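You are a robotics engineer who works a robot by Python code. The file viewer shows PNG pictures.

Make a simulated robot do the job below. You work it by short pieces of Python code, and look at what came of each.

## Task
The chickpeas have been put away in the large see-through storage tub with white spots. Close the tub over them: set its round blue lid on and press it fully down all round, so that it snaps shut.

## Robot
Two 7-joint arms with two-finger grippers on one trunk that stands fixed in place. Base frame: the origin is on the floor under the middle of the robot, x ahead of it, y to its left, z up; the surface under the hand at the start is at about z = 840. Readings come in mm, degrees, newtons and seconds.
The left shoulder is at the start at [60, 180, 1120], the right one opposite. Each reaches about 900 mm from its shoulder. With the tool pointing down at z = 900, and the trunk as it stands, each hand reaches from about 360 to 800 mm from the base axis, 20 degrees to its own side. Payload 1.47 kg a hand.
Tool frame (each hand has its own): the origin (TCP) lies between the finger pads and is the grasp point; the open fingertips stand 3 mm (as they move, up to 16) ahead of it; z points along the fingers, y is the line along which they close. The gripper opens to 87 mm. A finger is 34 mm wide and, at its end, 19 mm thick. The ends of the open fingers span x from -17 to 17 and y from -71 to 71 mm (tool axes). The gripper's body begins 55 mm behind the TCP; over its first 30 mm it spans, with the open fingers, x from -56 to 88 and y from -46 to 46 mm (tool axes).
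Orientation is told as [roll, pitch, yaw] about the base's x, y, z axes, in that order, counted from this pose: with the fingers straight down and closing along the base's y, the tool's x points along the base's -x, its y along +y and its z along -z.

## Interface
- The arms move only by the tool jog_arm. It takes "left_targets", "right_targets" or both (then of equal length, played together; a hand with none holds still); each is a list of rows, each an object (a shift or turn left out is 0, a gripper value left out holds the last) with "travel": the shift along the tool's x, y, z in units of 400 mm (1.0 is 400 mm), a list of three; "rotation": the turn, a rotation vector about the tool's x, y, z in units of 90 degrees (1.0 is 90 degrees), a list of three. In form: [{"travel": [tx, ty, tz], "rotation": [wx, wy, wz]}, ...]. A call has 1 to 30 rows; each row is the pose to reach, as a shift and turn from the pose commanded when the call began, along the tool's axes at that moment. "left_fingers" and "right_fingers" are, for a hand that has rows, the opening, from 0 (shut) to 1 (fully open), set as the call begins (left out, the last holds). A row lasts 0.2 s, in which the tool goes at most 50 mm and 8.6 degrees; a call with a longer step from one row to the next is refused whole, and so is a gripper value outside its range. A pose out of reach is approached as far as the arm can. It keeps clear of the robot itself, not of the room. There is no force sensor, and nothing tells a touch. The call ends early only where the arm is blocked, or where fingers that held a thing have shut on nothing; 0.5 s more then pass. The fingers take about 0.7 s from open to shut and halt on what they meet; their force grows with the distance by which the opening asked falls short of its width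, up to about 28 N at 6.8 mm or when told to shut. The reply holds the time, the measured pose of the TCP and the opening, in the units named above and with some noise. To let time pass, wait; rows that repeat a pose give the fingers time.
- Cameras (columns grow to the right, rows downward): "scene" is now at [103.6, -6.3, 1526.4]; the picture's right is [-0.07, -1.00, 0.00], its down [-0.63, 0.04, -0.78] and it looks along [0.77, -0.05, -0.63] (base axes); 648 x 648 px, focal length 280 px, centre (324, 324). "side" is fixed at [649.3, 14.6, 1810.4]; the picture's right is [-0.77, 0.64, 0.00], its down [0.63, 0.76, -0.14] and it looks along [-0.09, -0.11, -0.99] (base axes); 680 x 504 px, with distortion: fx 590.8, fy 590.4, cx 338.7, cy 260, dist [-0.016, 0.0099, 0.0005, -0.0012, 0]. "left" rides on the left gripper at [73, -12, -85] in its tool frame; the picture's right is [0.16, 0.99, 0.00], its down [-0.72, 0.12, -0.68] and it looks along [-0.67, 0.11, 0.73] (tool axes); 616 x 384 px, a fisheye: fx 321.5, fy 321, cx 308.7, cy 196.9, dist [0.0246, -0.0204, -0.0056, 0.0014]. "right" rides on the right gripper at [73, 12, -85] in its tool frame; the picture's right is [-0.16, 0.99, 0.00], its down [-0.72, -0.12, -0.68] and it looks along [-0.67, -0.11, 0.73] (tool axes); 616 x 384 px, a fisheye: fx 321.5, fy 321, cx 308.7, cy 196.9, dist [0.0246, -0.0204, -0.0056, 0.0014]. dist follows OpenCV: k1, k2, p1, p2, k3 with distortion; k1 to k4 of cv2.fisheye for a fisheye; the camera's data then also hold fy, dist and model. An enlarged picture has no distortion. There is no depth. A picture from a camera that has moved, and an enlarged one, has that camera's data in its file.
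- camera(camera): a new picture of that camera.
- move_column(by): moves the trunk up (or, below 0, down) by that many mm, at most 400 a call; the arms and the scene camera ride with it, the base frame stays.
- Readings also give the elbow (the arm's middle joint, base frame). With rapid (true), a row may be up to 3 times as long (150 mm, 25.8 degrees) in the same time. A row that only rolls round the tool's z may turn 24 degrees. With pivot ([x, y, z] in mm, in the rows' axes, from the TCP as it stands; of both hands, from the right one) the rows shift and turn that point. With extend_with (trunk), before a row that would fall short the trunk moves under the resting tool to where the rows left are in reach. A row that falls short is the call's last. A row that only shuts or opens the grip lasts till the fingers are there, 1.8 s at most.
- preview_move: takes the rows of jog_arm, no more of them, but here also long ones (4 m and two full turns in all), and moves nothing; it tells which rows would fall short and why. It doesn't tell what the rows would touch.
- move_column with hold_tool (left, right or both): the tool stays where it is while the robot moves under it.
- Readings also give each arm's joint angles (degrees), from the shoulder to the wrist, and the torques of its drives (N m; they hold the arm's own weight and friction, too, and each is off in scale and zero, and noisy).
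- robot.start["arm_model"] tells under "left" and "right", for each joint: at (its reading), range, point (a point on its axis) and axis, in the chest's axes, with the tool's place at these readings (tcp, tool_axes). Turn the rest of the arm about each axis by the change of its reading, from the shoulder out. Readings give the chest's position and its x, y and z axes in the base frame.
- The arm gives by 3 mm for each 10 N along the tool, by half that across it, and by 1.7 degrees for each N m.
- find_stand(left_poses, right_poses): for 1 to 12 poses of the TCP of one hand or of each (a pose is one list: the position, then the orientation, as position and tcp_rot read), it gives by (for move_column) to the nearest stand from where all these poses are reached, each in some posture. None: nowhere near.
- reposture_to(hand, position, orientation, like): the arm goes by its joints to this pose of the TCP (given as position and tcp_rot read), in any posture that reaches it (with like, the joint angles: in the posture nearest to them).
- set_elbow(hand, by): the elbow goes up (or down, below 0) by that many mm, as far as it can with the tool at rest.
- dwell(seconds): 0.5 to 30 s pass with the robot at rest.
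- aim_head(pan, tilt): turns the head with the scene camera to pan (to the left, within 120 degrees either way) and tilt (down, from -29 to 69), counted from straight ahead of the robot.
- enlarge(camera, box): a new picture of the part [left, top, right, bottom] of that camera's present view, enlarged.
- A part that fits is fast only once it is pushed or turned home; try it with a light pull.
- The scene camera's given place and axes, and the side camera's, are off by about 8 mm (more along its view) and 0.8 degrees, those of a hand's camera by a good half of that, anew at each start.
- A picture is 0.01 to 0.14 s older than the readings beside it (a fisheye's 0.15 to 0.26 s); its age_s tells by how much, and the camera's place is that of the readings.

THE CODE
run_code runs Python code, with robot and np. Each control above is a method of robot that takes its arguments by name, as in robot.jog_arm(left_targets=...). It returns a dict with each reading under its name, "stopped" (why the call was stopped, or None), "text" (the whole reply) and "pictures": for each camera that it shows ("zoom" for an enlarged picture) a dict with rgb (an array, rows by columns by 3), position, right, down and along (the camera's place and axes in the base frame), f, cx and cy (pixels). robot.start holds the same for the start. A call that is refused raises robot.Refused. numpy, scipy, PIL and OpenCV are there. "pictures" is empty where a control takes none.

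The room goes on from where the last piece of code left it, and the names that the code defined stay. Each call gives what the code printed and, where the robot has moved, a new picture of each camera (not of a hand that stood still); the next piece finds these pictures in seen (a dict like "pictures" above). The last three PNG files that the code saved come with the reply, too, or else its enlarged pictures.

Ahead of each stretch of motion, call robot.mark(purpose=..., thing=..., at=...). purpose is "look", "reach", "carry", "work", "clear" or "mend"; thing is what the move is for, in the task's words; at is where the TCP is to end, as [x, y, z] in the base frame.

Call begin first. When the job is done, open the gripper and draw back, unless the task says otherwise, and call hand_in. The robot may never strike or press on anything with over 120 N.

Request:
begin()

```text
The code runs in /workdir/runs/start0.
clock: 0.0
left_position: [585.3, 212.7, 1166.2]
left_tcp_rot: [-0.1, -0.1, 0.0]
left_gripper_width: 87.0
left_joint angles: [-5.4, 27.0, 0.2, 81.8, -20.8, 74.3, 11.8]
left_joint torques: [-5.49, -17.11, 4.31, -7.41, -0.02, 0.15, -0.11]
left_elbow: [258.5, 266.9, 1415.3]
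right_position: [513.1, -253.9, 1167.3]
right_tcp_rot: [0.0, 0.1, -0.1]
right_gripper_width: 86.7
right_joint angles: [2.9, 14.8, 5.5, 97.6, -22.9, 70.1, 10.7]
right_joint torques: [-6.01, -12.25, 3.43, -7.07, -0.15, 0.08, 0.1]
right_elbow: [189.3, -301.1, 1442.8]
trunk travel left (down, up): [-120.0, 110.0]
chest position: [30.8, 0.4, 1120.8]
chest axes: [[1.0, 0.0, 0.0], [0.0, 1.0, 0.0], [0.0, 0.0, 1.0]]
head pan, tilt: [-3.9, 39.1]
at 0 s; pictures: scene, right, left, side
```

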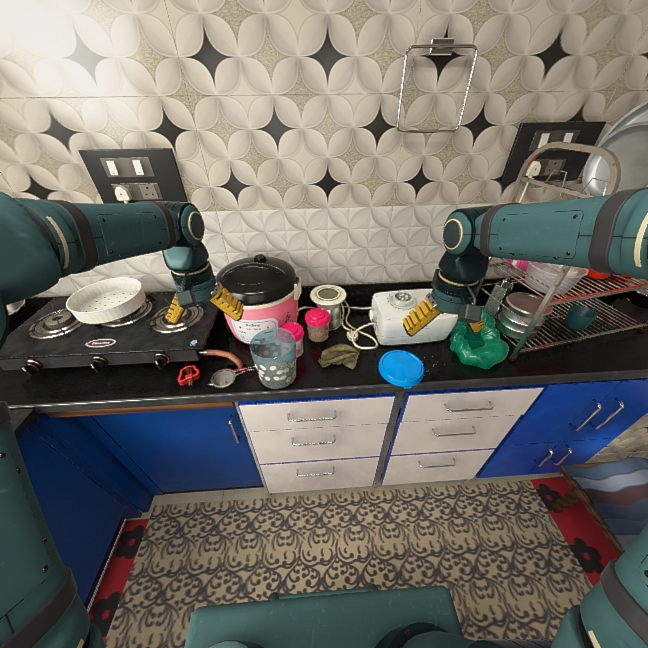

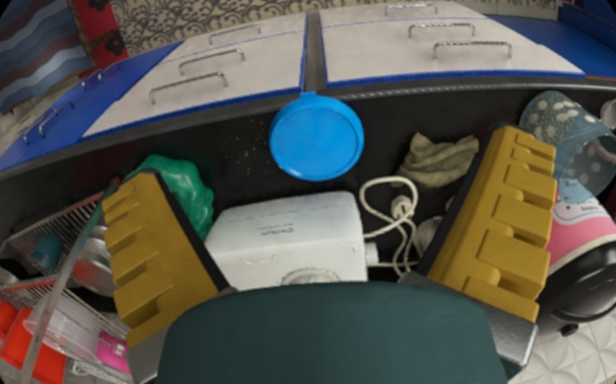

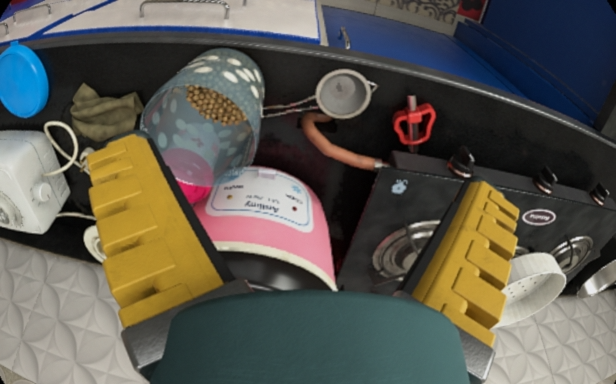

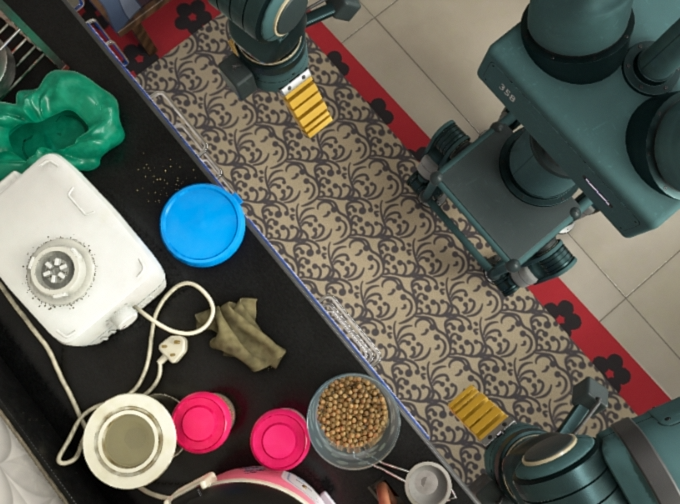

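```python
import numpy as np, cv2
from PIL import Image
print(robot.start.keys())
for k,p in robot.start['pictures'].items():
    print(k,{a:b for a,b in p.items() if a!='rgb'})
print(robot.start['arm_model'])
z1=robot.enlarge(camera='side',box=[140,165,270,285])
z2=robot.enlarge(camera='side',box=[285,355,425,490])
z3=robot.enlarge(camera='right',box=[255,75,380,195])
for i,z in enumerate([z1,z2,z3]):
    p=z['pictures']['zoom']; print({a:b for a,b in p.items() if a!='rgb'},p['rgb'].shape)
    Image.fromarray(p['rgb']).save(f'z{i}.png')
```

```text
dict_keys(['stopped', 'text', 'clock', 'left_position', 'left_tcp_rot', 'left_gripper_width', 'left_joint angles', 'left_joint torques', 'left_elbow', 'right_position', 'right_tcp_rot', 'right_gripper_width', 'right_joint angles', 'right_joint torques', 'right_elbow', 'trunk travel left (down, up)', 'chest position', 'chest axes', 'head pan, tilt', 'pictures', 'arm_model'])
scene {'position': array([ 103.6,   -6.3, 1526.4]), 'right': array([-0.0675, -0.9977,  0.    ]), 'down': array([-0.6291,  0.0425, -0.7762]), 'along': array([ 0.7744, -0.0524, -0.6305]), 'f': 280.0, 'cx': 324.0, 'cy': 324.0, 'age_s': 0.029}
right {'position': array([ 440.8, -242.4, 1251.6]), 'right': array([ 1.576e-01,  9.874e-01, -6.000e-04]), 'down': array([ 0.7236, -0.1151,  0.6806]), 'along': array([ 0.672 , -0.1077, -0.7326]), 'f': 321.5, 'cx': 308.7, 'cy': 196.9, 'fy': 321.0, 'dist': array([ 0.0246, -0.0204, -0.0056,  0.0014]), 'model': 'fisheye', 'age_s': 0.223}
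left {'position': array([ 513.6,  201.3, 1252.4]), 'right': array([-1.585e-01,  9.873e-01,  7.000e-04]), 'down': array([0.7235, 0.1156, 0.6806]), 'along': array([ 0.6719,  0.1083, -0.7327]), 'f': 321.5, 'cx': 308.7, 'cy': 196.9, 'fy': 321.0, 'dist': array([ 0.0246, -0.0204, -0.0056,  0.0014]), 'model': 'fisheye', 'age_s': 0.205}
side {'position': array([ 649.3,   14.6, 1810.4]), 'right': array([-0.7723,  0.6353,  0.    ]), 'down': array([ 0.6288,  0.7643, -0.1433]), 'along': array([-0.091 , -0.1106, -0.9897]), 'f': 590.8, 'cx': 338.7, 'cy': 260.0, 'fy': 590.4, 'dist': array([-0.016 ,  0.0099,  0.0005, -0.0012,  0.    ]), 'model': 'radial', 'age_s': 0.018}
{'left': {'at': [-5.4, 26.95, 0.17, 81.79, -20.84, 74.31, 11.78], 'range': [[-129.0, 129.0], [-84.0, 118.0], [-147.0, 147.0], [2.0, 147.0], [-164.0, 164.0], [-115.0, 115.0], [-172.0, 172.0]], 'point': [[30.0, 122.9, -155.6], [30.0, 179.7, 0.0], [79.3, 208.7, 93.0], [227.6, 267.5, 295.3], [340.9, 257.5, 300.0], [556.2, 212.6, 238.2], [556.2, 212.6, 168.2]], 'axis': [[0.0, 0.3429, 0.9394], [0.0941, 0.9352, -0.3414], [-0.4513, -0.2656, -0.852], [0.0967, 0.9345, -0.3426], [-0.9425, 0.1966, 0.2704], [0.2042, 0.9789, 0.0], [0.0, 0.0, 1.0]], 'slides': [False, False, False, False, False, False, False], 'tcp': [556.2, 212.6, 45.8], 'tool_axes': [[-1.0, 0.0, 0.0], [0.0, 1.0, 0.0], [0.0, 0.0, -1.0]]}, 'right': {'at': [2.91, 14.78, 5.45, 97.64, -22.85, 70.06, 10.71], 'range': [[-129.0, 129.0], [-84.0, 118.0], [-147.0, 147.0], [2.0, 147.0], [-164.0, 164.0], [-115.0, 115.0], [-172.0, 172.0]], 'point': [[30.0, -122.9, -155.6], [30.0, -179.7, 0.0], [57.8, -217.2, 98.7], [159.0, -299.9, 320.7], [272.6, -293.2, 316.5], [483.6, -253.3, 238.6], [483.7, -253.3, 168.6]], 'axis': [[0.0, 0.3429, -0.9394], [0.0507, 0.9382, 0.3425], [0.2548, -0.3437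, 0.9039], [-0.0413, 0.93, 0.3653], [0.9237, 0.1749, -0.3409], [-0.186, 0.9826, 0.0002], [0.0001, 0.0002, -1.0]], 'slides': [False, False, False, False, False, False, False], 'tcp': [483.7, -253.2, 46.2], 'tool_axes': [[-1.0, -0.0001, -0.0001], [-0.0001, 1.0, 0.0002], [0.0001, 0.0002, -1.0]]}}
{'position': array([ 649.3,   14.6, 1810.4]), 'right': array([-0.7723,  0.6353,  0.    ]), 'down': array([ 0.6288,  0.7643, -0.1433]), 'along': array([-0.091 , -0.1106, -0.9897]), 'f': 2489.6, 'cx': 903.7, 'cy': 401.4, 'age_s': 0.018} (507, 680, 3)
{'position': array([ 649.3,   14.6, 1810.4]), 'right': array([-0.7723,  0.6353,  0.    ]), 'down': array([ 0.6288,  0.7643, -0.1433]), 'along': array([-0.091 , -0.1106, -0.9897]), 'f': 2208.7, 'cx': 278.2, 'cy': -355.7, 'age_s': 0.018} (507, 680, 3)
{'position': array([ 440.8, -242.4, 1251.6]), 'right': array([ 1.576e-01,  9.874e-01, -6.000e-04]), 'down': array([ 0.7236, -0.1151,  0.6806]), 'along': array([ 0.672 , -0.1077, -0.7326]), 'f': 1492.2, 'cx': 263.2, 'cy': 613.8, 'age_s': 0.223} (616, 616, 3)
at 0 s; pictures: z0.png, z1.png, z2.png
```

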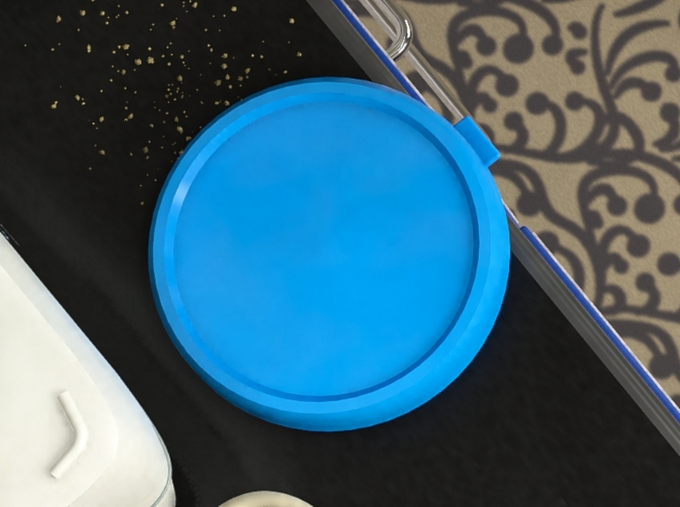

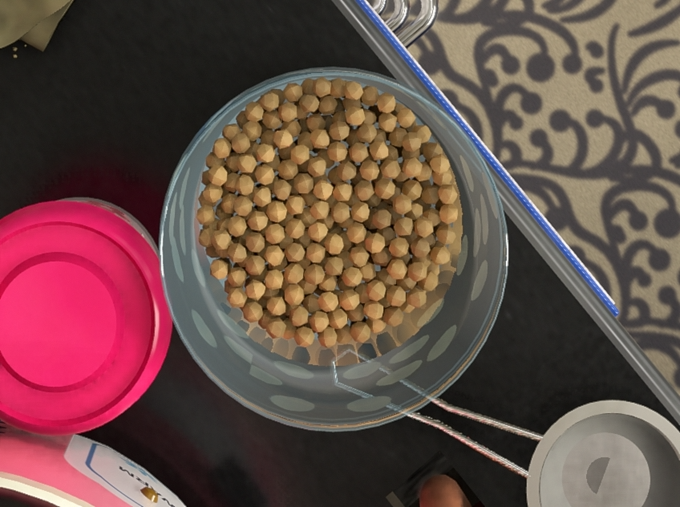

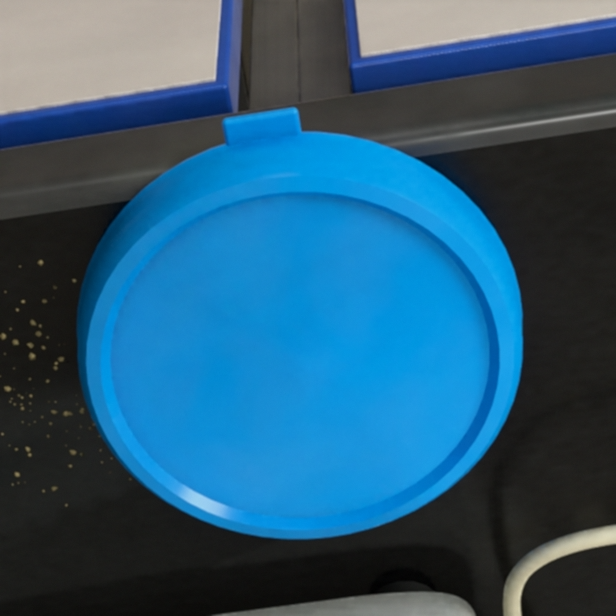

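```python
Z={}
Z['side_lid']=z1['pictures']['zoom'];Z['side_tub']=z2['pictures']['zoom'];Z['right_lid']=z3['pictures']['zoom']
def zoom(name,cam,box,save=True):
    p=robot.enlarge(camera=cam,box=box)['pictures']['zoom']; Z[name]=p
    if save: Image.fromarray(p['rgb']).save(name+'.png')
    print(name,p['rgb'].shape,p['f'],p['cx'],p['cy'])
    return p
zoom('scene_lid','scene',[365,335,440,410])
zoom('scene_tub','scene',[230,315,320,405])
zoom('left_tub','left',[115,35,290,210])
```

```text
scene_lid (648, 648, 3) 2419.2 -354.2 -95.0
scene_tub (648, 648, 3) 2016.0 676.8 64.8
left_tub (616, 616, 3) 878.2 666.8 566.6
at 0 s; pictures: scene_lid.png, scene_tub.png, left_tub.png
```

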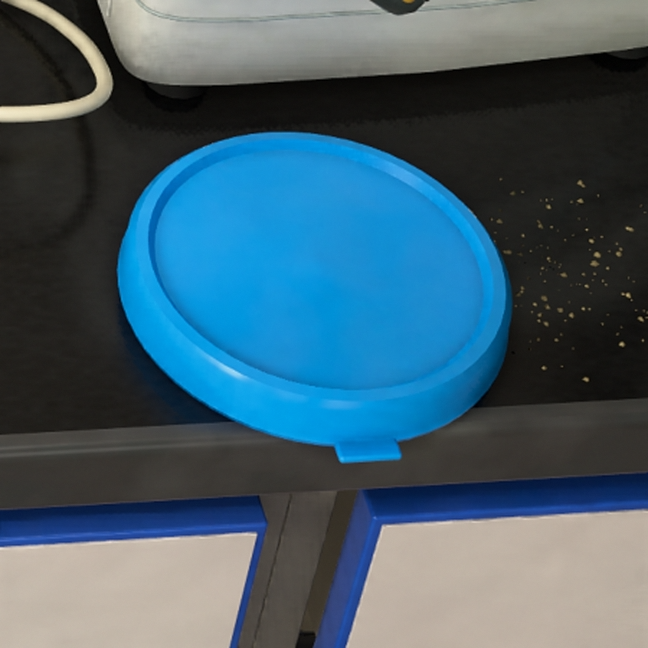

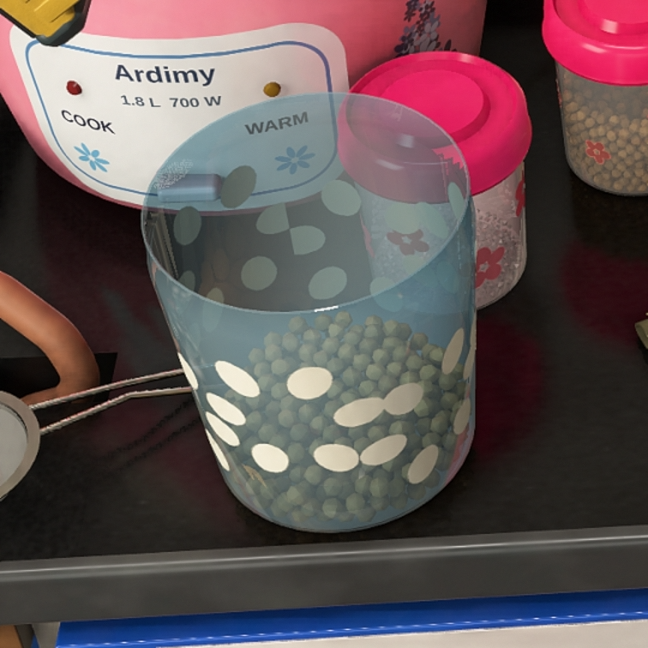

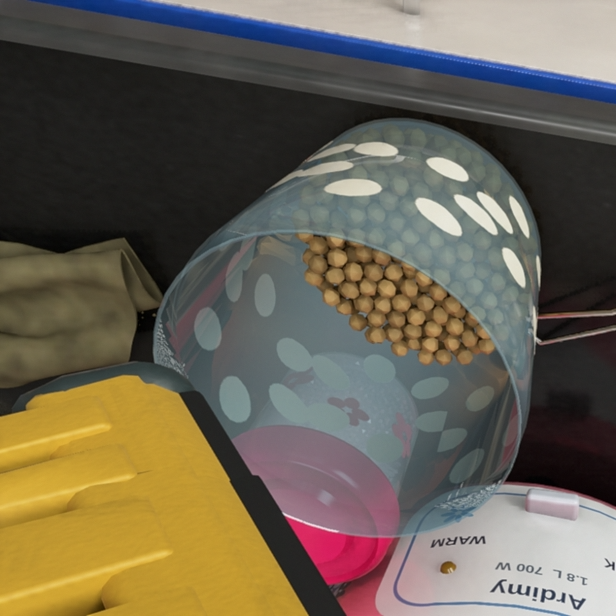

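```python
from scipy.optimize import least_squares
from scipy.spatial.transform import Rotation as R
np.set_printoptions(precision=2,suppress=True,linewidth=150)
def ray(p,u,v):
    fy=p.get('fy',p['f'])
    if 'dist' in p and p.get('dist') is not None:
        K=np.array([[p['f'],0,p['cx']],[0,fy,p['cy']],[0,0,1.]])
        pt=np.array([[[u,v]]],float)
        if p['model']=='fisheye': x,y=cv2.fisheye.undistortPoints(pt,K,np.array(p['dist'],float))[0,0]
        else: x,y=cv2.undistortPoints(pt,K,np.array(p['dist'],float))[0,0]
    else: x,y=(u-p['cx'])/p['f'],(v-p['cy'])/fy
    d=x*np.array(p['right'])+y*np.array(p['down'])+np.array(p['along'])
    return np.array(p['position'],float),d/np.linalg.norm(d)
def proj(p,X):
    X=np.atleast_2d(X)-np.array(p['position'])
    c=np.stack([X@p['right'],X@p['down'],X@p['along']],1)
    fy=p.get('fy',p['f'])
    if 'dist' in p and p.get('dist') is not None:
        K=np.array([[p['f'],0,p['cx']],[0,fy,p['cy']],[0,0,1.]])
        if p['model']=='fisheye': return cv2.fisheye.projectPoints(c[None].astype(float),np.zeros(3),np.zeros(3),K,np.array(p['dist'],float))[0][0]
        return cv2.projectPoints(c.astype(float),np.zeros(3),np.zeros(3),K,np.array(p['dist'],float))[0][:,0]
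    return np.stack([p['f']*c[:,0]/c[:,2]+p['cx'],fy*c[:,1]/c[:,2]+p['cy']],1)
def onz(p,u,v,z):
    o,d=ray(p,u,v); return o+d*(z-o[2])/d[2]
def tri(obs):
    A=np.zeros((3,3));b=np.zeros(3);rs=[]
    for p,u,v in obs:
        o,d=ray(p,u,v);M=np.eye(3)-np.outer(d,d);A+=M;b+=M@o;rs.append((o,M))
    X=np.linalg.solve(A,b)
    return X,[round(float(np.linalg.norm(M@(X-o))),1) for o,M in rs]
# tab outer corners
print('tab +y corner',tri([(Z['side_lid'],501,155),(Z['right_lid'],297,109),(Z['scene_lid'],341,460)]))
print('tab -y corner',tri([(Z['side_lid'],468,116),(Z['right_lid'],224,119),(Z['scene_lid'],400,456)]))
for z in (840,):
  for n,pts in dict(side_lid=[(306,0),(680,458)],right_lid=[(0,219),(616,128)],scene_lid=[(0,434),(648,398)],scene_tub=[(0,562),(648,521)],left_tub=[(0,41),(616,146)]).items():
    print(n,[onz(Z[n],u,v,z) for u,v in pts])
def fitcircle(views,x0):
    def res(x):
        r=[]
        for n,pts in views.items():
            for u,v in pts:
                P=onz(Z[n],u,v,x[2]); r.append(np.hypot(P[0]-x[0],P[1]-x[1])-x[3])
        return r
    s=least_squares(res,x0);return s.x,np.array(s.fun)
rim=dict(side_tub=[(160,250),(335,68),(508,250),(335,431),(210,122),(460,375),(210,378)],
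 scene_tub=[(142,220),(325,311),(471,190),(330,93),(230,306),(420,270),(200,135)],
 left_tub=[(270,231),(530,400),(380,537),(153,345),(450,290),(200,252),(480,505)])
print(fitcircle(rim,[620,100,1000,63]))
for n in rim:
    for z in (980,990,1000,1010):
        P=np.array([onz(Z[n],u,v,z) for u,v in rim[n]])
        s=least_squares(lambda x:np.hypot(P[:,0]-x[0],P[:,1]-x[1])-x[2],[620,100,60]);print(n,z,s.x,s.fun)
```

```text
tab +y corner (array([ 617.8 , -270.61,  852.27]), [3.9, 9.1, 11.5])
tab -y corner (array([ 618.2 , -291.5 ,  851.36]), [3.8, 9.3, 11.5])
side_lid [array([ 642.3 , -373.27,  840.  ]), array([ 642.16, -132.29,  840.  ])]
right_lid [array([ 645.01, -355.79,  840.  ]), array([ 645.1, -172. ,  840. ])]
scene_lid [array([ 641.37, -168.57,  840.  ]), array([ 641.66, -404.08,  840.  ])]
scene_tub [array([639.66, 238.41, 840.  ]), array([642.58, -30.59, 840.  ])]
left_tub [array([643.49, -55.61, 840.  ]), array([643.92, 199.67, 840.  ])]
(array([703.51, 107.43, 976.2 ,  64.38]), array([-3.84,  3.63,  2.9 , -2.65, -0.19,  0.25, -4.25, -5.89, -0.15,  7.15,  3.35, -4.68,  3.06, -4.81, -3.09,  8.67,  2.75, -4.81,  1.34, -3.48,
        4.71]))
side_tub 980 [698.82 106.76  64.04] [-0.54  0.52 -0.38  0.32 -0.1  -0.08  0.26]
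side_tub 990 [698.22 105.65  63.27] [-0.54  0.51 -0.38  0.32 -0.1  -0.08  0.26]
side_tub 1000 [697.62 104.54  62.5 ] [-0.53  0.5  -0.37  0.32 -0.1  -0.08  0.26]
side_tub 1010 [697.03 103.43  61.73] [-0.52  0.5  -0.37  0.31 -0.1  -0.08  0.25]
scene_tub 980 [701.4   99.91  63.94] [ 1.09  0.36  0.34  0.53 -0.38 -0.66 -1.29]
scene_tub 990 [690.46  97.97  62.77] [ 1.07  0.35  0.33  0.53 -0.37 -0.65 -1.26]
scene_tub 1000 [679.52  96.02  61.6 ] [ 1.05  0.34  0.33  0.52 -0.36 -0.64 -1.24]
scene_tub 1010 [668.58  94.08  60.43] [ 1.03  0.34  0.32  0.51 -0.35 -0.62 -1.22]
left_tub 980 [702.36 114.36  64.02] [-0.79  2.7  -0.23  0.54 -1.65  0.62 -1.21]
left_tub 990 [695.43 117.55  61.67] [-0.76  2.6  -0.22  0.52 -1.58  0.6  -1.16]
left_tub 1000 [688.51 120.74  59.32] [-0.73  2.5  -0.21  0.5  -1.52  0.58 -1.12]
left_tub 1010 [681.58 123.93  56.97] [-0.7   2.4  -0.2   0.48 -1.46  0.56 -1.08]
at 0 s; pictures: none, as the robot has not moved
```

```python
zoom('side_tab','side',[205,175,265,220])
zoom('right_tab','right',[280,80,335,135])
zoom('scene_tab','scene',[390,370,425,400])
```

```text
side_tab (507, 680, 3) 6634.4 1504.6 956.2
right_tab (616, 616, 3) 2297.9 317.1 970.0
scene_tab (648, 648, 3) 4480.0 -1012.0 -652.0
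at 0 s; pictures: side_tab.png, right_tab.png, scene_tab.png
```

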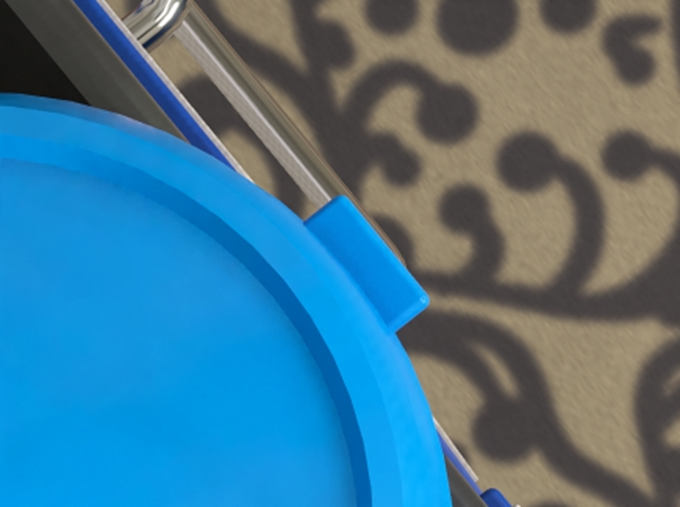

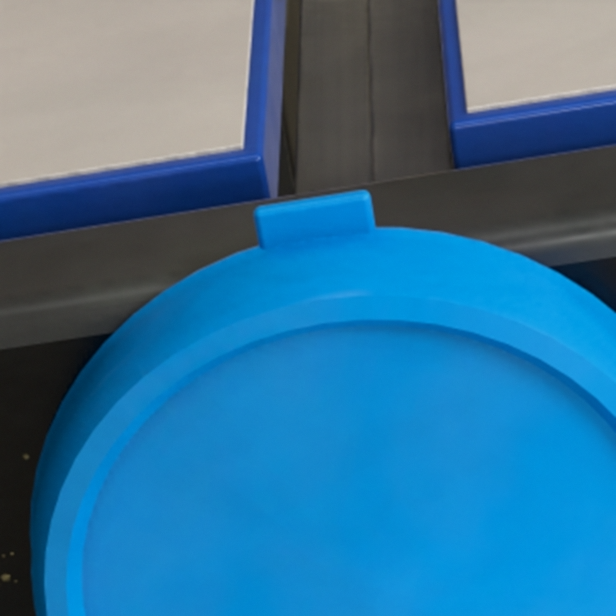

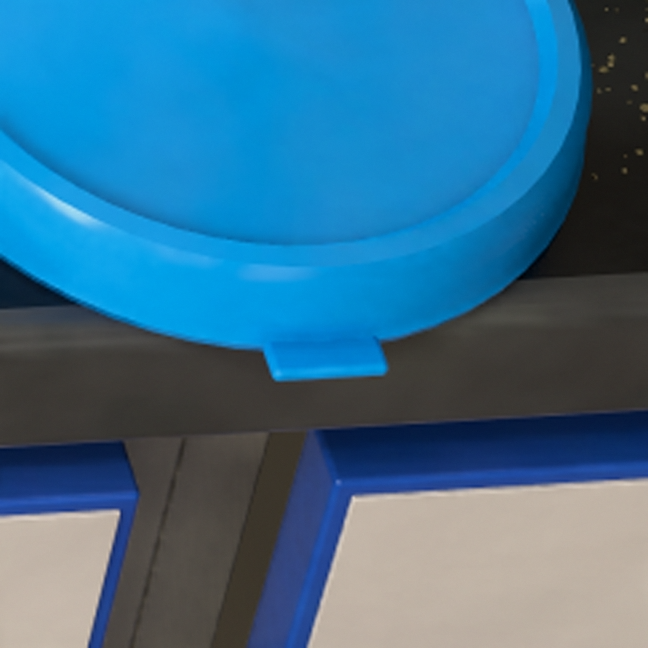

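```python
def show(name,out,scale=2,box=None,ch=None,lo=0,hi=255,draw=None,grid=50):
    im=Z[name]['rgb'].copy()
    if ch is not None:
        g=np.clip((im[...,ch].astype(float)-lo)/(hi-lo),0,1)*255; im=np.dstack([g]*3).astype(np.uint8)
    elif lo!=0 or hi!=255:
        im=(np.clip((im.astype(float)-lo)/(hi-lo),0,1)*255).astype(np.uint8)
    if box is None: box=[0,0,im.shape[1],im.shape[0]]
    l,t,r,b=box
    im=cv2.resize(im[t:b,l:r],None,fx=scale,fy=scale,interpolation=cv2.INTER_CUBIC)
    if grid:
        for u in range((l//grid+1)*grid,r,grid):
            x=int((u-l+.5)*scale);cv2.line(im,(x,0),(x,10),(255,255,0),1);cv2.putText(im,str(u),(x-12,22),0,0.4,(255,255,0),1)
            for v in range((t//grid+1)*grid,b,grid):
                y=int((v-t+.5)*scale);cv2.drawMarker(im,(x,y),(255,255,0),cv2.MARKER_CROSS,5,1)
        for v in range((t//grid+1)*grid,b,grid):
            y=int((v-t+.5)*scale);cv2.line(im,(0,y),(10,y),(255,255,0),1);cv2.putText(im,str(v),(12,y+4),0,0.4,(255,255,0),1)
    if draw:
        for uv,col in draw:
            for u,v in uv:
                if abs(u)<1e4 and abs(v)<1e4: cv2.circle(im,(int((u-l+.5)*scale),int((v-t+.5)*scale)),1,col,-1)
    Image.fromarray(im).save(out)
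show('side_lid','a.png',3,[135,60,525,445],ch=2,lo=120,hi=255)
show('scene_lid','b.png',3,[105,120,525,480],ch=2,lo=100,hi=245)
show('right_lid','c.png',2,[60,95,540,550],ch=2,lo=100,hi=245)
```

```text
at 0 s; pictures: a.png, b.png, c.png
```

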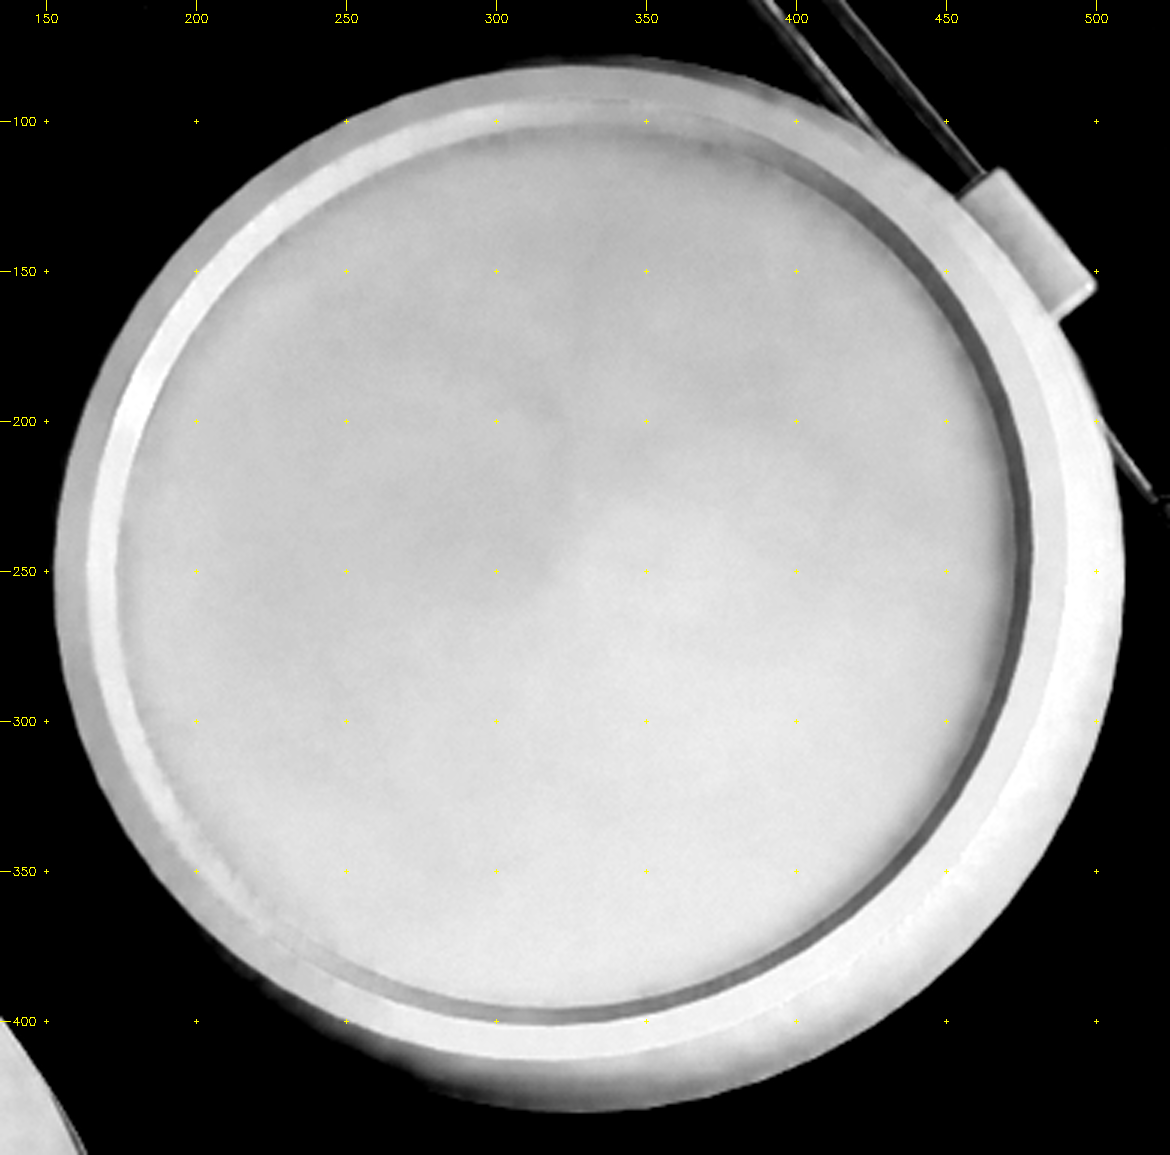

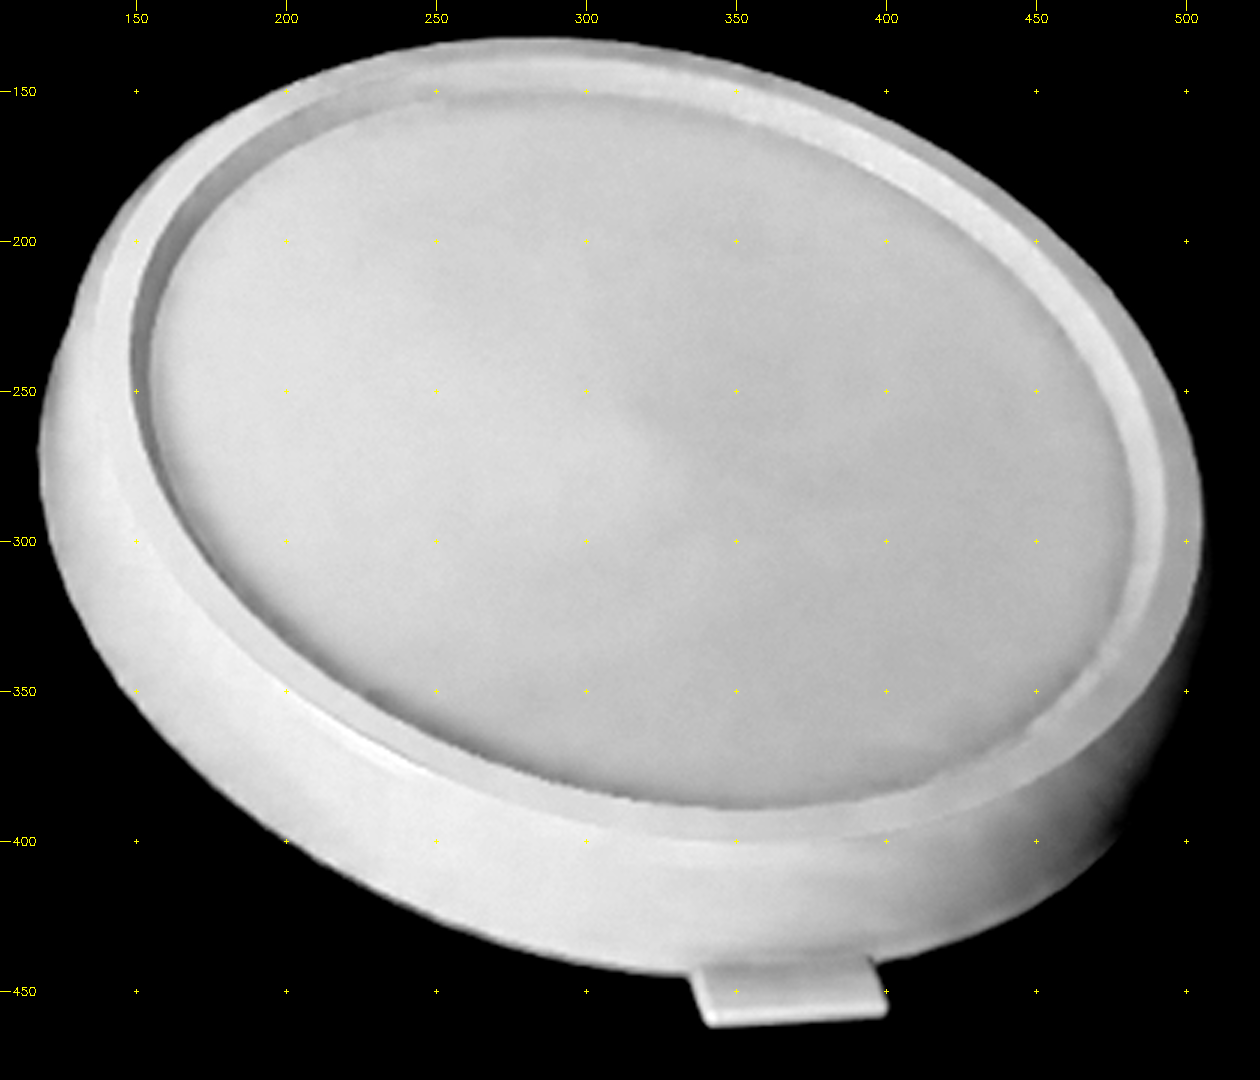

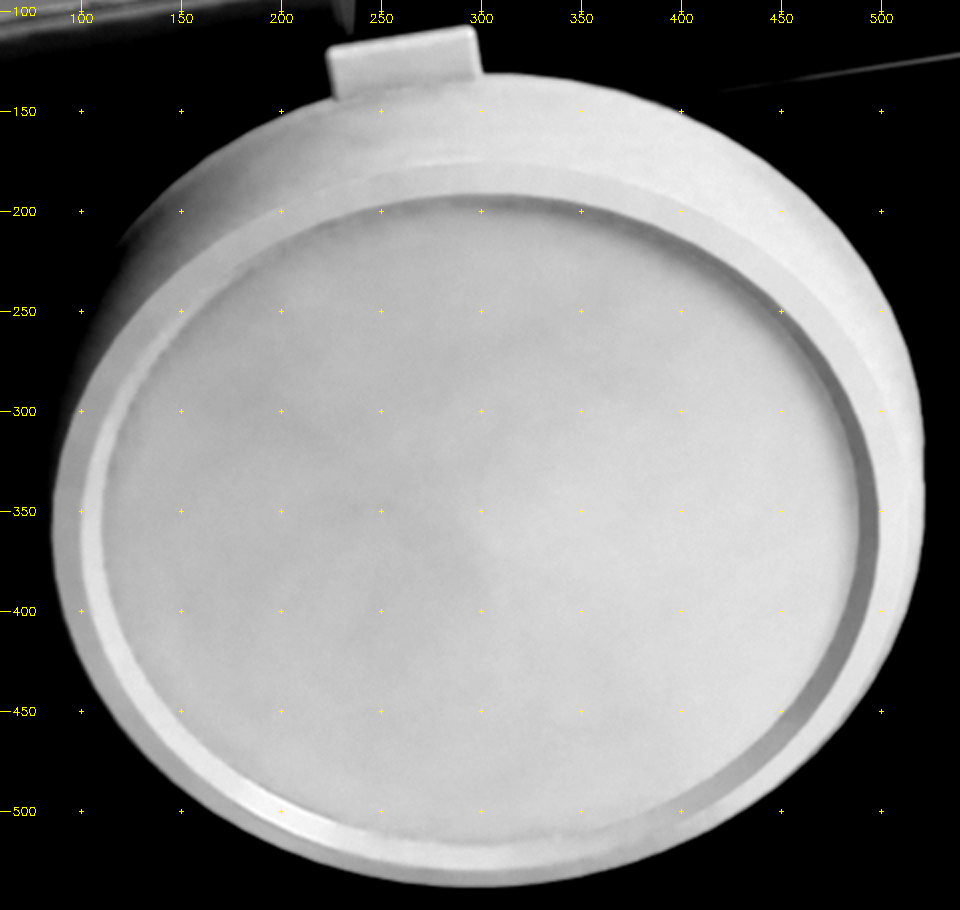

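```python
def cv_(pts,l,t,s): return [(l+x/s-.5,t+y/s-.5) for x,y in pts]
A=lambda pts:cv_(pts,135,60,3);B=lambda pts:cv_(pts,105,120,3);C=lambda pts:cv_(pts,60,95,2)
lidpts={
'topout':{'side_lid':A([(54,580),(590,66),(1066,560),(550,1059),(100,780),(200,915),(200,215)]),
 'scene_lid':B([(540,37),(1202,525),(750,842),(900,123),(1100,278),(290,90),(430,772)]),
 'right_lid':C([(52,530),(480,887),(480,162),(200,795),(780,768),(150,310)])},
'topin':{'side_lid':A([(87,580),(1032,550),(555,1025),(590,99),(900,225),(900,870)]),
 'scene_lid':B([(130,350),(1166,510),(750,810),(550,57),(436,734)]),
 'right_lid':C([(82,530),(879,520),(480,194),(480,870),(780,302)])},
'floor':{'side_lid':A([(116,580),(1015,550),(555,1007),(600,124),(250,251)]),
 'scene_lid':B([(151,370),(1134,520),(560,90),(300,143),(950,216)]),
 'right_lid':C([(102,520),(860,520),(480,843),(240,773),(780,705)])},
'bot':{'side_lid':A([(1125,575),(585,1112),(900,1002),(1050,835),(1090,390)]),
 'scene_lid':B([(39,460),(137,707),(287,841),(436,920),(660,975),(1037,906),(920,954)]),
 'right_lid':C([(500,73),(682,113),(882,295),(924,460),(282,118),(182,181)])}}
def lidres(x,ret=False):
    r=[];par={'topout':(x[6],x[7]),'topin':(x[8],x[7]),'floor':(x[9],x[10]),'bot':(x[11],0)}
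    for k,vs in lidpts.items():
        for i,(n,pts) in enumerate(vs.items()):
            for u,v in pts:
                P=onz(Z[n],u,v,840+par[k][1]);r.append(np.hypot(P[0]-x[2*i],P[1]-x[2*i+1])-par[k][0])
    return r
s=least_squares(lidres,[700,-275]*3+[66,18,61,58,14,68]);print(s.x,np.std(s.fun));print(s.fun)
for n,pts in dict(side_tab=[(343,195),(431,300),(304,224),(394,333)],right_tab=[(254,207),(369,190),(260,245),(375,227)],scene_tab=[(388,370),(275,377),(376,336),(263,343)]).items():
    print(n,[onz(Z[n],u,v,842) for u,v in pts])
print('edge side',onz(Z['side_tab'],70,0,840),onz(Z['side_tab'],8,0,840),onz(Z['side_tab'],190,141,840))
```

```text
[ 697.87 -283.26  698.07 -296.12  700.93 -272.65   66.02   20.45   61.79   58.81   18.15   70.25] 0.5713229809765018
[-0.54 -0.71 -0.29  0.01 -0.6  -0.95  0.26  0.3   0.55  0.75  1.08  0.75 -0.35  1.41  0.46  0.36  0.43 -0.75 -1.44 -0.72 -0.57 -0.49 -0.16 -0.92
 -0.32 -0.4   0.62  0.58  0.23  0.85 -0.12  0.08 -0.08 -0.19  0.83  0.08 -0.69 -0.12  0.13 -0.65  0.15  0.71  0.27  0.11  0.5   0.87  0.16  0.23
 -0.24 -0.18 -1.25 -0.1  -0.07 -0.65 -0.69 -0.09  0.86  0.39  0.15  0.28  0.19  0.24  0.   -0.16 -0.15 -0.04  0.97 -0.46 -0.65]
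side_tab [array([ 621.51, -293.38,  842.  ]), array([ 621.29, -272.29,  842.  ]), array([ 628.78, -293.57,  842.  ]), array([ 628.68, -271.83,  842.  ])]
right_tab [array([ 623.43, -283.68,  842.  ]), array([ 623.55, -262.09,  842.  ]), array([ 630.95, -283.87,  842.  ]), array([ 630.84, -262.01,  842.  ])]
scene_tab [array([ 620.39, -306.72,  842.  ]), array([ 620.22, -284.92,  842.  ]), array([ 628.41, -306.92,  842.  ]), array([ 628.24, -284.96,  842.  ])]
edge side [ 634.65 -344.03  840.  ] [ 641.88 -349.98  840.  ] [ 634.09 -315.22  840.  ]
at 0 s; pictures: none, as the robot has not moved
```

```python
from scipy.spatial.transform import Slerp
R0=np.diag([-1.,1,-1])
def rpy2M(r): return R.from_euler('xyz',r,degrees=True).as_matrix()@R0
def M2rpy(M): return R.from_matrix(M@R0.T).as_euler('xyz',degrees=True)
rd=[robot.camera(camera='side') for _ in range(4)]
print(rd[0]['text'])
cmd={'right':(np.array([513.5,-253.5,1166.6]),R0.copy()),'left':(np.array([585.8,212.6,1166.0]),R0.copy())}
def rows_from(hand,poses):
    p0,M0=cmd[hand]
    return [{'travel':(M0.T@(np.array(p)-p0)/400).tolist(),'rotation':(R.from_matrix(M0.T@M).as_rotvec(degrees=True)/90).tolist()} for p,M in poses]
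def ease(n,a=0.25):
    t=(np.arange(n)+.5)/n; v=np.minimum(1,np.minimum(t,1-t)/a); s=np.cumsum(v); return s/s[-1]
def seg(a,b,n,via=None,a_=0.25):
    sl=Slerp([0,1],R.from_matrix([a[1],b[1]]));out=[]
    for s in ease(n,a_):
        s=min(s,1.)
        P=[np.array(a[0],float)]+[np.array(v,float) for v in (via or [])]+[np.array(b[0],float)]
        while len(P)>1: P=[P[i]*(1-s)+P[i+1]*s for i in range(len(P)-1)]
        out.append((P[0],sl(s).as_matrix()))
    return out
M1=np.array([[0,1,0],[0,0,1],[1,0,0.]]).T   # tool x=+y, y=+z, z=+x
M2=np.array([[0,-1,0],[0,0,-1],[1,0,0.]]).T
Rz=lambda a:R.from_euler('z',a,degrees=True).as_matrix()
for M in (M1,M2):
  for yaw in (0,25):
    ps=seg(cmd['right'],([570,-279,843],M),12)+[([611,-279,843],M),([611,-279,900],M),([600,-150,1010],Rz(yaw/2)@M)]
    T=np.array([700,107,0])-88*Rz(yaw)[:,0]
    ps+=[(T+[0,0,1010],Rz(yaw)@M),(T+[0,0,965],Rz(yaw)@M)]
    r=robot.preview_move(right_targets=rows_from('right',ps));print(M2rpy(M),yaw,r['text'])
```

```text
taken
[ 90.   0. -90.] 0 every row is in reach
[ 90.   0. -90.] 25 every row is in reach
[-90.   0.  90.] 0 every row is in reach
[-90.   0.  90.] 25 every row is in reach
at 0 s; pictures: scene, side
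```

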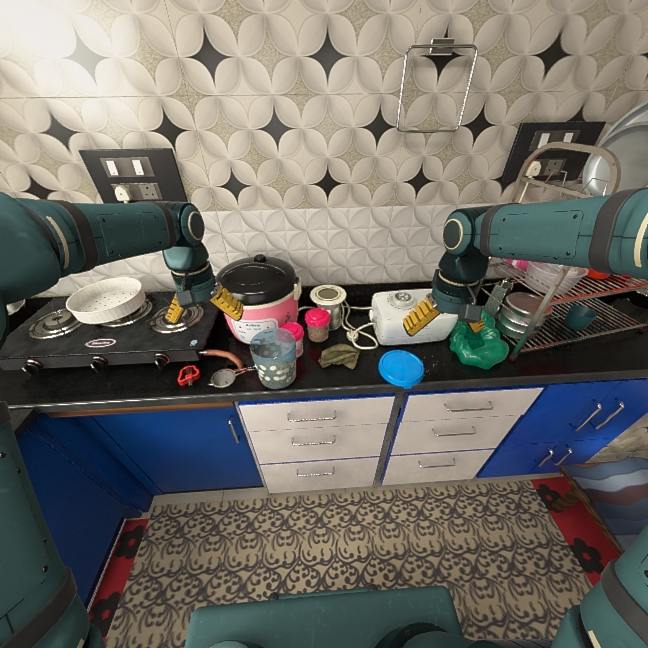

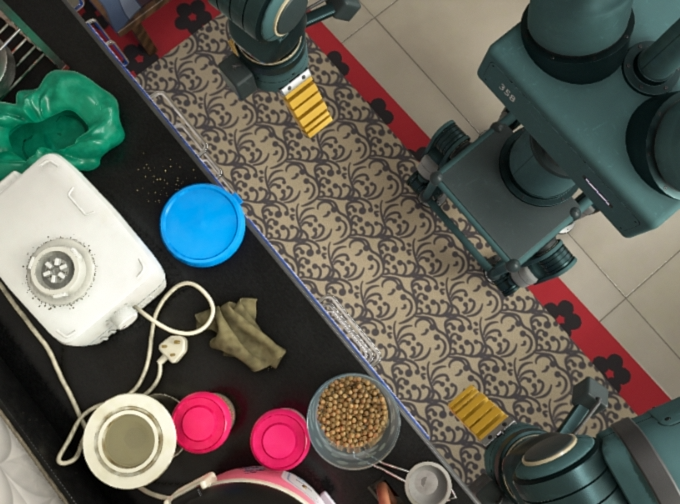

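```python
AM=robot.start['arm_model']
def fk(h,q,chest=(30,0,1120.5)):
    m=AM[h];T=np.eye(4);pts=[];axs=[]
    for i in range(7):
        a=np.array(m['axis'][i]);p=np.array(m['point'][i])
        pts.append(T[:3,:3]@p+T[:3,3]+chest);axs.append(T[:3,:3]@a)
        Ri=R.from_rotvec(a*np.radians(q[i]-m['at'][i])).as_matrix();Ti=np.eye(4);Ti[:3,:3]=Ri;Ti[:3,3]=p-Ri@p;T=T@Ti
    return T[:3,:3]@m['tcp']+T[:3,3]+chest,T[:3,:3]@np.array(m['tool_axes']).T,np.array(pts),np.array(axs)
def ik(h,q,p,M):
    q=np.array(q,float)
    for _ in range(60):
        P,Mm,pts,axs=fk(h,q)
        e=np.r_[(np.array(p)-P)/1000,0.3*R.from_matrix(M@Mm.T).as_rotvec()]
        J=np.vstack([np.cross(axs,(P-pts)/1000).T,0.3*axs.T])
        q+=np.degrees(J.T@np.linalg.solve(J@J.T+1e-4*np.eye(6),e))*0.5
    return q
for M in (M1,M2):
    q=AM['right']['at'];print('---')
    ps=seg(cmd['right'],([570,-279,843],M),20)
    T=np.array([700,107,0])-88*Rz(25)[:,0]
    ps+=seg(ps[-1],(T+[0,0,1000],Rz(25)@M),8)
    for i,(p,Mm) in enumerate(ps):
        q=ik('right',q,p,Mm)
        if i%2: print(p,q.round(0),fk('right',q)[2][3].round(0))
zoom('rf0','right',[80,110,330,370]);zoom('rf1','right',[380,100,600,370]);zoom('sg','side',[200,0,380,150])
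print(onz(Z['side_tab'],260,110,740))
```

```text
---
[ 515.01 -254.18 1157.97] [  4.  14.   5.  99. -21.  66.  11.] [ 186. -302. 1441.]
[ 519.53 -256.22 1132.08] [  7.  13.   4. 105. -17.  55.  12.] [ 179. -309. 1441.]
[ 526.68 -259.45 1091.09] [ 13.  13.   4. 113.  -6.  36.   9.] [ 175. -321. 1438.]
[ 534.22 -262.85 1047.95] [ 28.  16.  14. 120.  15.  16.  -8.] [ 182. -347. 1422.]
[ 541.75 -266.25 1004.8 ] [ 64.  31.  52. 126.  30.  -5. -27.] [ 176. -445. 1344.]
[ 549.28 -269.65  961.65] [ 78.  56.  65. 129.  16. -23. -26.] [ 156. -524. 1199.]
[ 556.82 -273.05  918.51] [ 85.  80.  68. 128.  -1. -32. -26.] [ 126. -532. 1045.]
[ 563.97 -276.28  877.52] [ 91. 102.  69. 123. -19. -32. -24.] [  89. -480.  914.]
[ 568.49 -278.32  851.63] [ 95. 117.  71. 118. -32. -27. -22.] [  67. -419.  844.]
[ 570. -279.  843.] [ 97. 123.  72. 116. -36. -25. -21.] [  60. -393.  823.]
[ 578.37 -220.87  869.17] [ 90. 121.  70. 120. -33. -31. -23.] [  94. -400.  830.]
[ 595.12 -104.6   921.5 ] [ 74. 120.  72. 123. -25. -42. -28.] [ 181. -385.  843.]
[611.87  11.67 973.83] [ 54. 119.  77. 119. -18. -49. -30.] [ 274. -336.  868.]
[ 620.24   69.81 1000.  ] [ 44. 118.  81. 115. -15. -50. -31.] [ 314. -302.  887.]
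---
[ 515.01 -254.18 1157.97] [  3.  15.   5. 100. -25.  67.  11.] [ 187. -299. 1442.]
[ 519.53 -256.22 1132.08] [  2.  14.   5. 106. -34.  57.  12.] [ 185. -298. 1444.]
[ 526.68 -259.45 1091.09] [ -1.  15.   2. 116. -54.  43.  22.] [ 189. -294. 1444.]
[ 534.22 -262.85 1047.95] [ -5.  18.  -5. 125. -89.  34.  47.] [ 209. -285. 1438.]
[ 541.75 -266.25 1004.8 ] [  -2.   25.   -5.  132. -131.   41.   77.] [ 248. -286. 1416.]
[ 549.28 -269.65  961.65] [   5.   35.   -5.  135. -158.   59.   89.] [ 301. -295. 1371.]
[ 556.82 -273.05  918.51] [   9.   48.   -8.  132. -176.   77.   91.] [ 351. -301. 1307.]
[ 563.97 -276.28  877.52] [  11.   60.  -14.  125. -190.   91.   88.] [ 385. -301. 1238.]
[ 568.49 -278.32  851.63] [  12.   67.  -17.  119. -197.   98.   86.] [ 398. -298. 1194.]
[ 570. -279.  843.] [  13.   69.  -19.  116. -199.  100.   85.] [ 402. -297. 1180.]
[ 578.37 -220.87  869.17] [   7.   67.  -16.  120. -198.   99.   82.] [ 405. -268. 1205.]
[ 595.12 -104.6   921.5 ] [  -4.   62.  -10.  123. -193.   92.   78.] [ 400. -212. 1253.]
[611.87  11.67 973.83] [ -13.   59.   -4.  119. -189.   82.   75.] [ 383. -163. 1291.]
[ 620.24   69.81 1000.  ] [ -18.   58.   -1.  115. -187.   76.   73.] [ 374. -141. 1304.]
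rf0 (616, 616, 3) 570.7 566.9 191.3
rf1 (616, 616, 3) 455.2 -91.2 202.2
sg (507, 680, 3) 1983.7 503.3 876.5
[ 620.3  -346.01  740.  ]
at 0 s; pictures: rf0.png, rf1.png, sg.png
```

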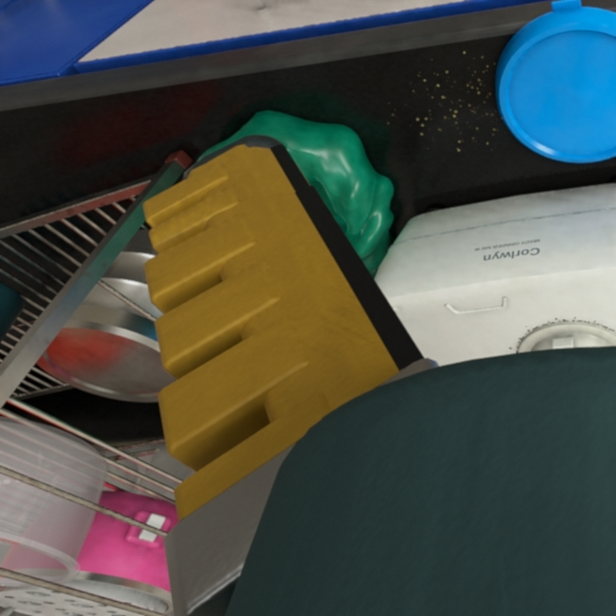

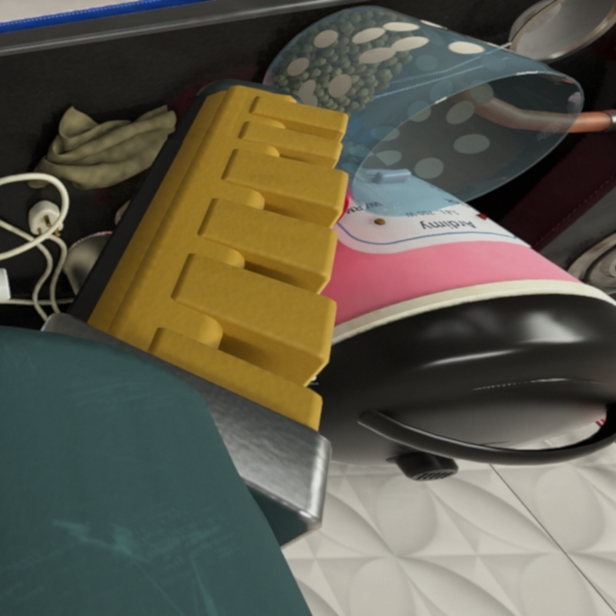

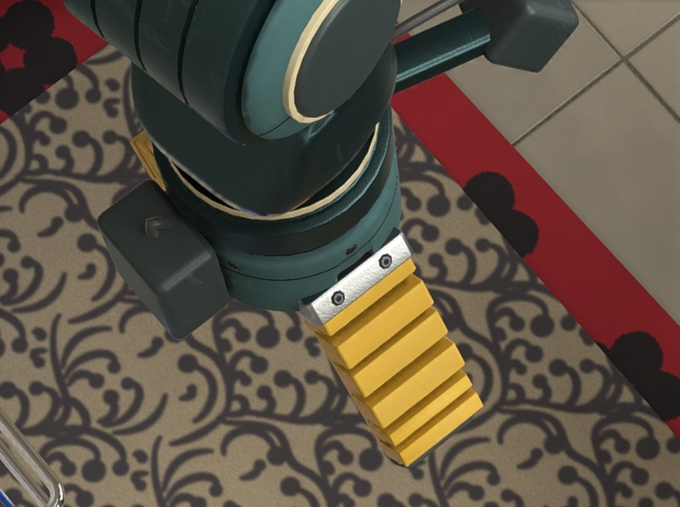

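```python
last={}
def go(right=None,left=None,rf=None,lf=None,**kw):
    a={}
    if right is not None:a['right_targets']=rows_from('right',right)
    if left is not None:a['left_targets']=rows_from('left',left)
    if rf is not None:a['right_fingers']=rf
    if lf is not None:a['left_fingers']=lf
    r=robot.jog_arm(**a,**kw)
    for h,ps in (('right',right),('left',left)):
        if ps is not None:
            if r['stopped'] is None: cmd[h]=(np.array(ps[-1][0],float),ps[-1][1])
            else: cmd[h]=(np.array(r[h+'_position'],float),rpy2M(r[h+'_tcp_rot']))
    last['r']=r;print(r['text']);return r
robot.mark(purpose='reach',thing='round blue lid',at=[611,-279,843])
r=go(right=seg(cmd['right'],([580,-279,844],M1),22),rf=22/87)
```

```text
clock: 4.9
left_position: [585.3, 212.6, 1166.1]
left_tcp_rot: [-0.1, -0.1, 0.0]
left_gripper_width: 87.0
left_joint angles: [-5.4, 27.0, 0.2, 81.8, -20.8, 74.3, 11.8]
left_joint torques: [-5.41, -17.08, 4.38, -7.6, -0.04, 0.16, -0.11]
left_elbow: [258.7, 267.6, 1415.0]
right_position: [580.5, -279.6, 844.3]
right_tcp_rot: [90.0, 0.2, -90.2]
right_gripper_width: 23.5
right_joint angles: [92.8, 117.2, 69.9, 115.0, -42.1, -29.0, -9.7]
right_joint torques: [-4.76, -7.59, 6.65, 7.93, -0.7, 0.27, 0.09]
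right_elbow: [81.5, -421.8, 843.9]
right joints allow a turn about the tool's z of: [180.0, -320.0]
trunk travel left (down, up): [-120.0, 110.0]
chest position: [30.8, 0.4, 1121.1]
chest axes: [[1.0, 0.0, 0.0], [0.0, 1.0, 0.0], [0.0, 0.0, 1.0]]
head pan, tilt: [-3.9, 39.1]
at 5 s; pictures: scene, right, side
```

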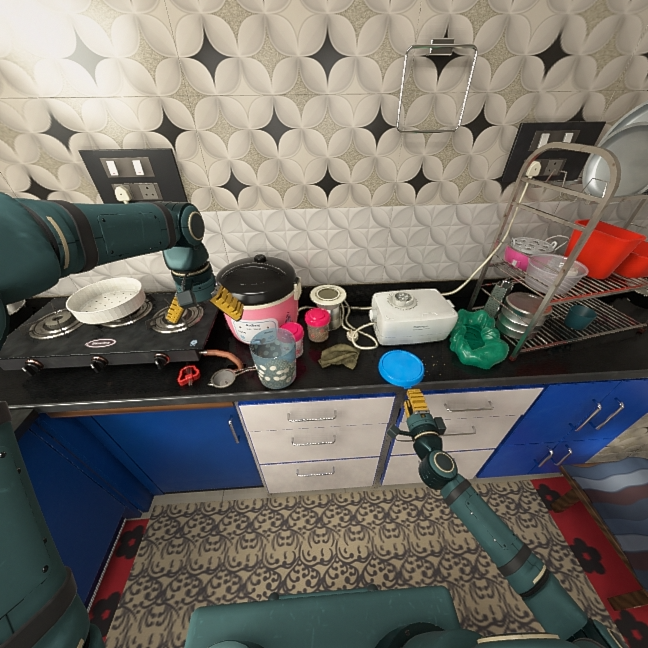

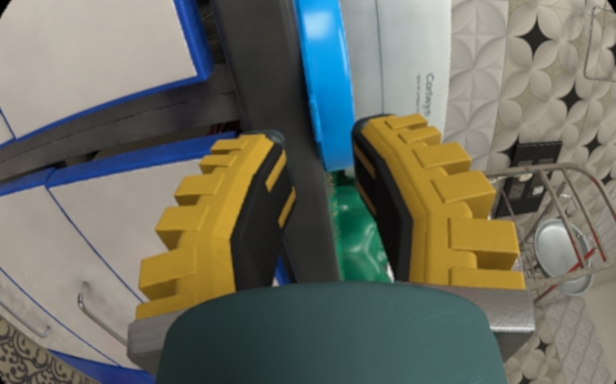

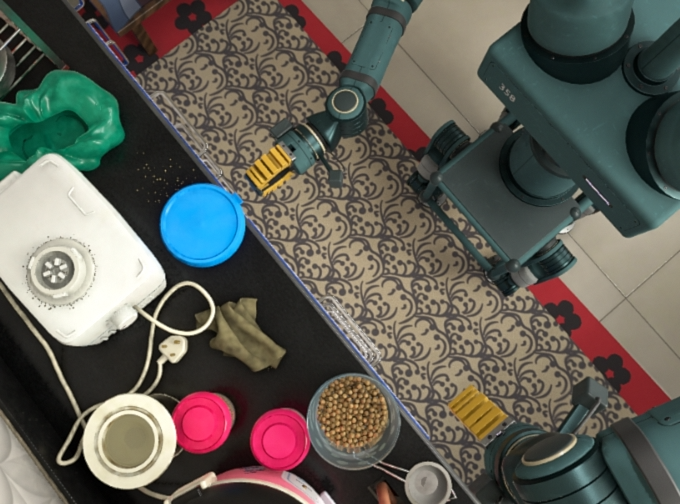

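```python
zoom('r1','right',[240,70,420,250]);zoom('s1','side',[220,145,310,215]);zoom('c1','scene',[390,372,440,422])
print(Z['r1']['position'],Z['c1']['position'])
```

```text
r1 (616, 616, 3) 1013.1 231.1 439.6
s1 (507, 680, 3) 4270.0 872.7 832.3
c1 (648, 648, 3) 3628.8 -855.4 -622.1
[ 494.8 -206.   853.9] [ 103.6   -6.4 1526.7]
at 5 s; pictures: r1.png, s1.png, c1.png
```

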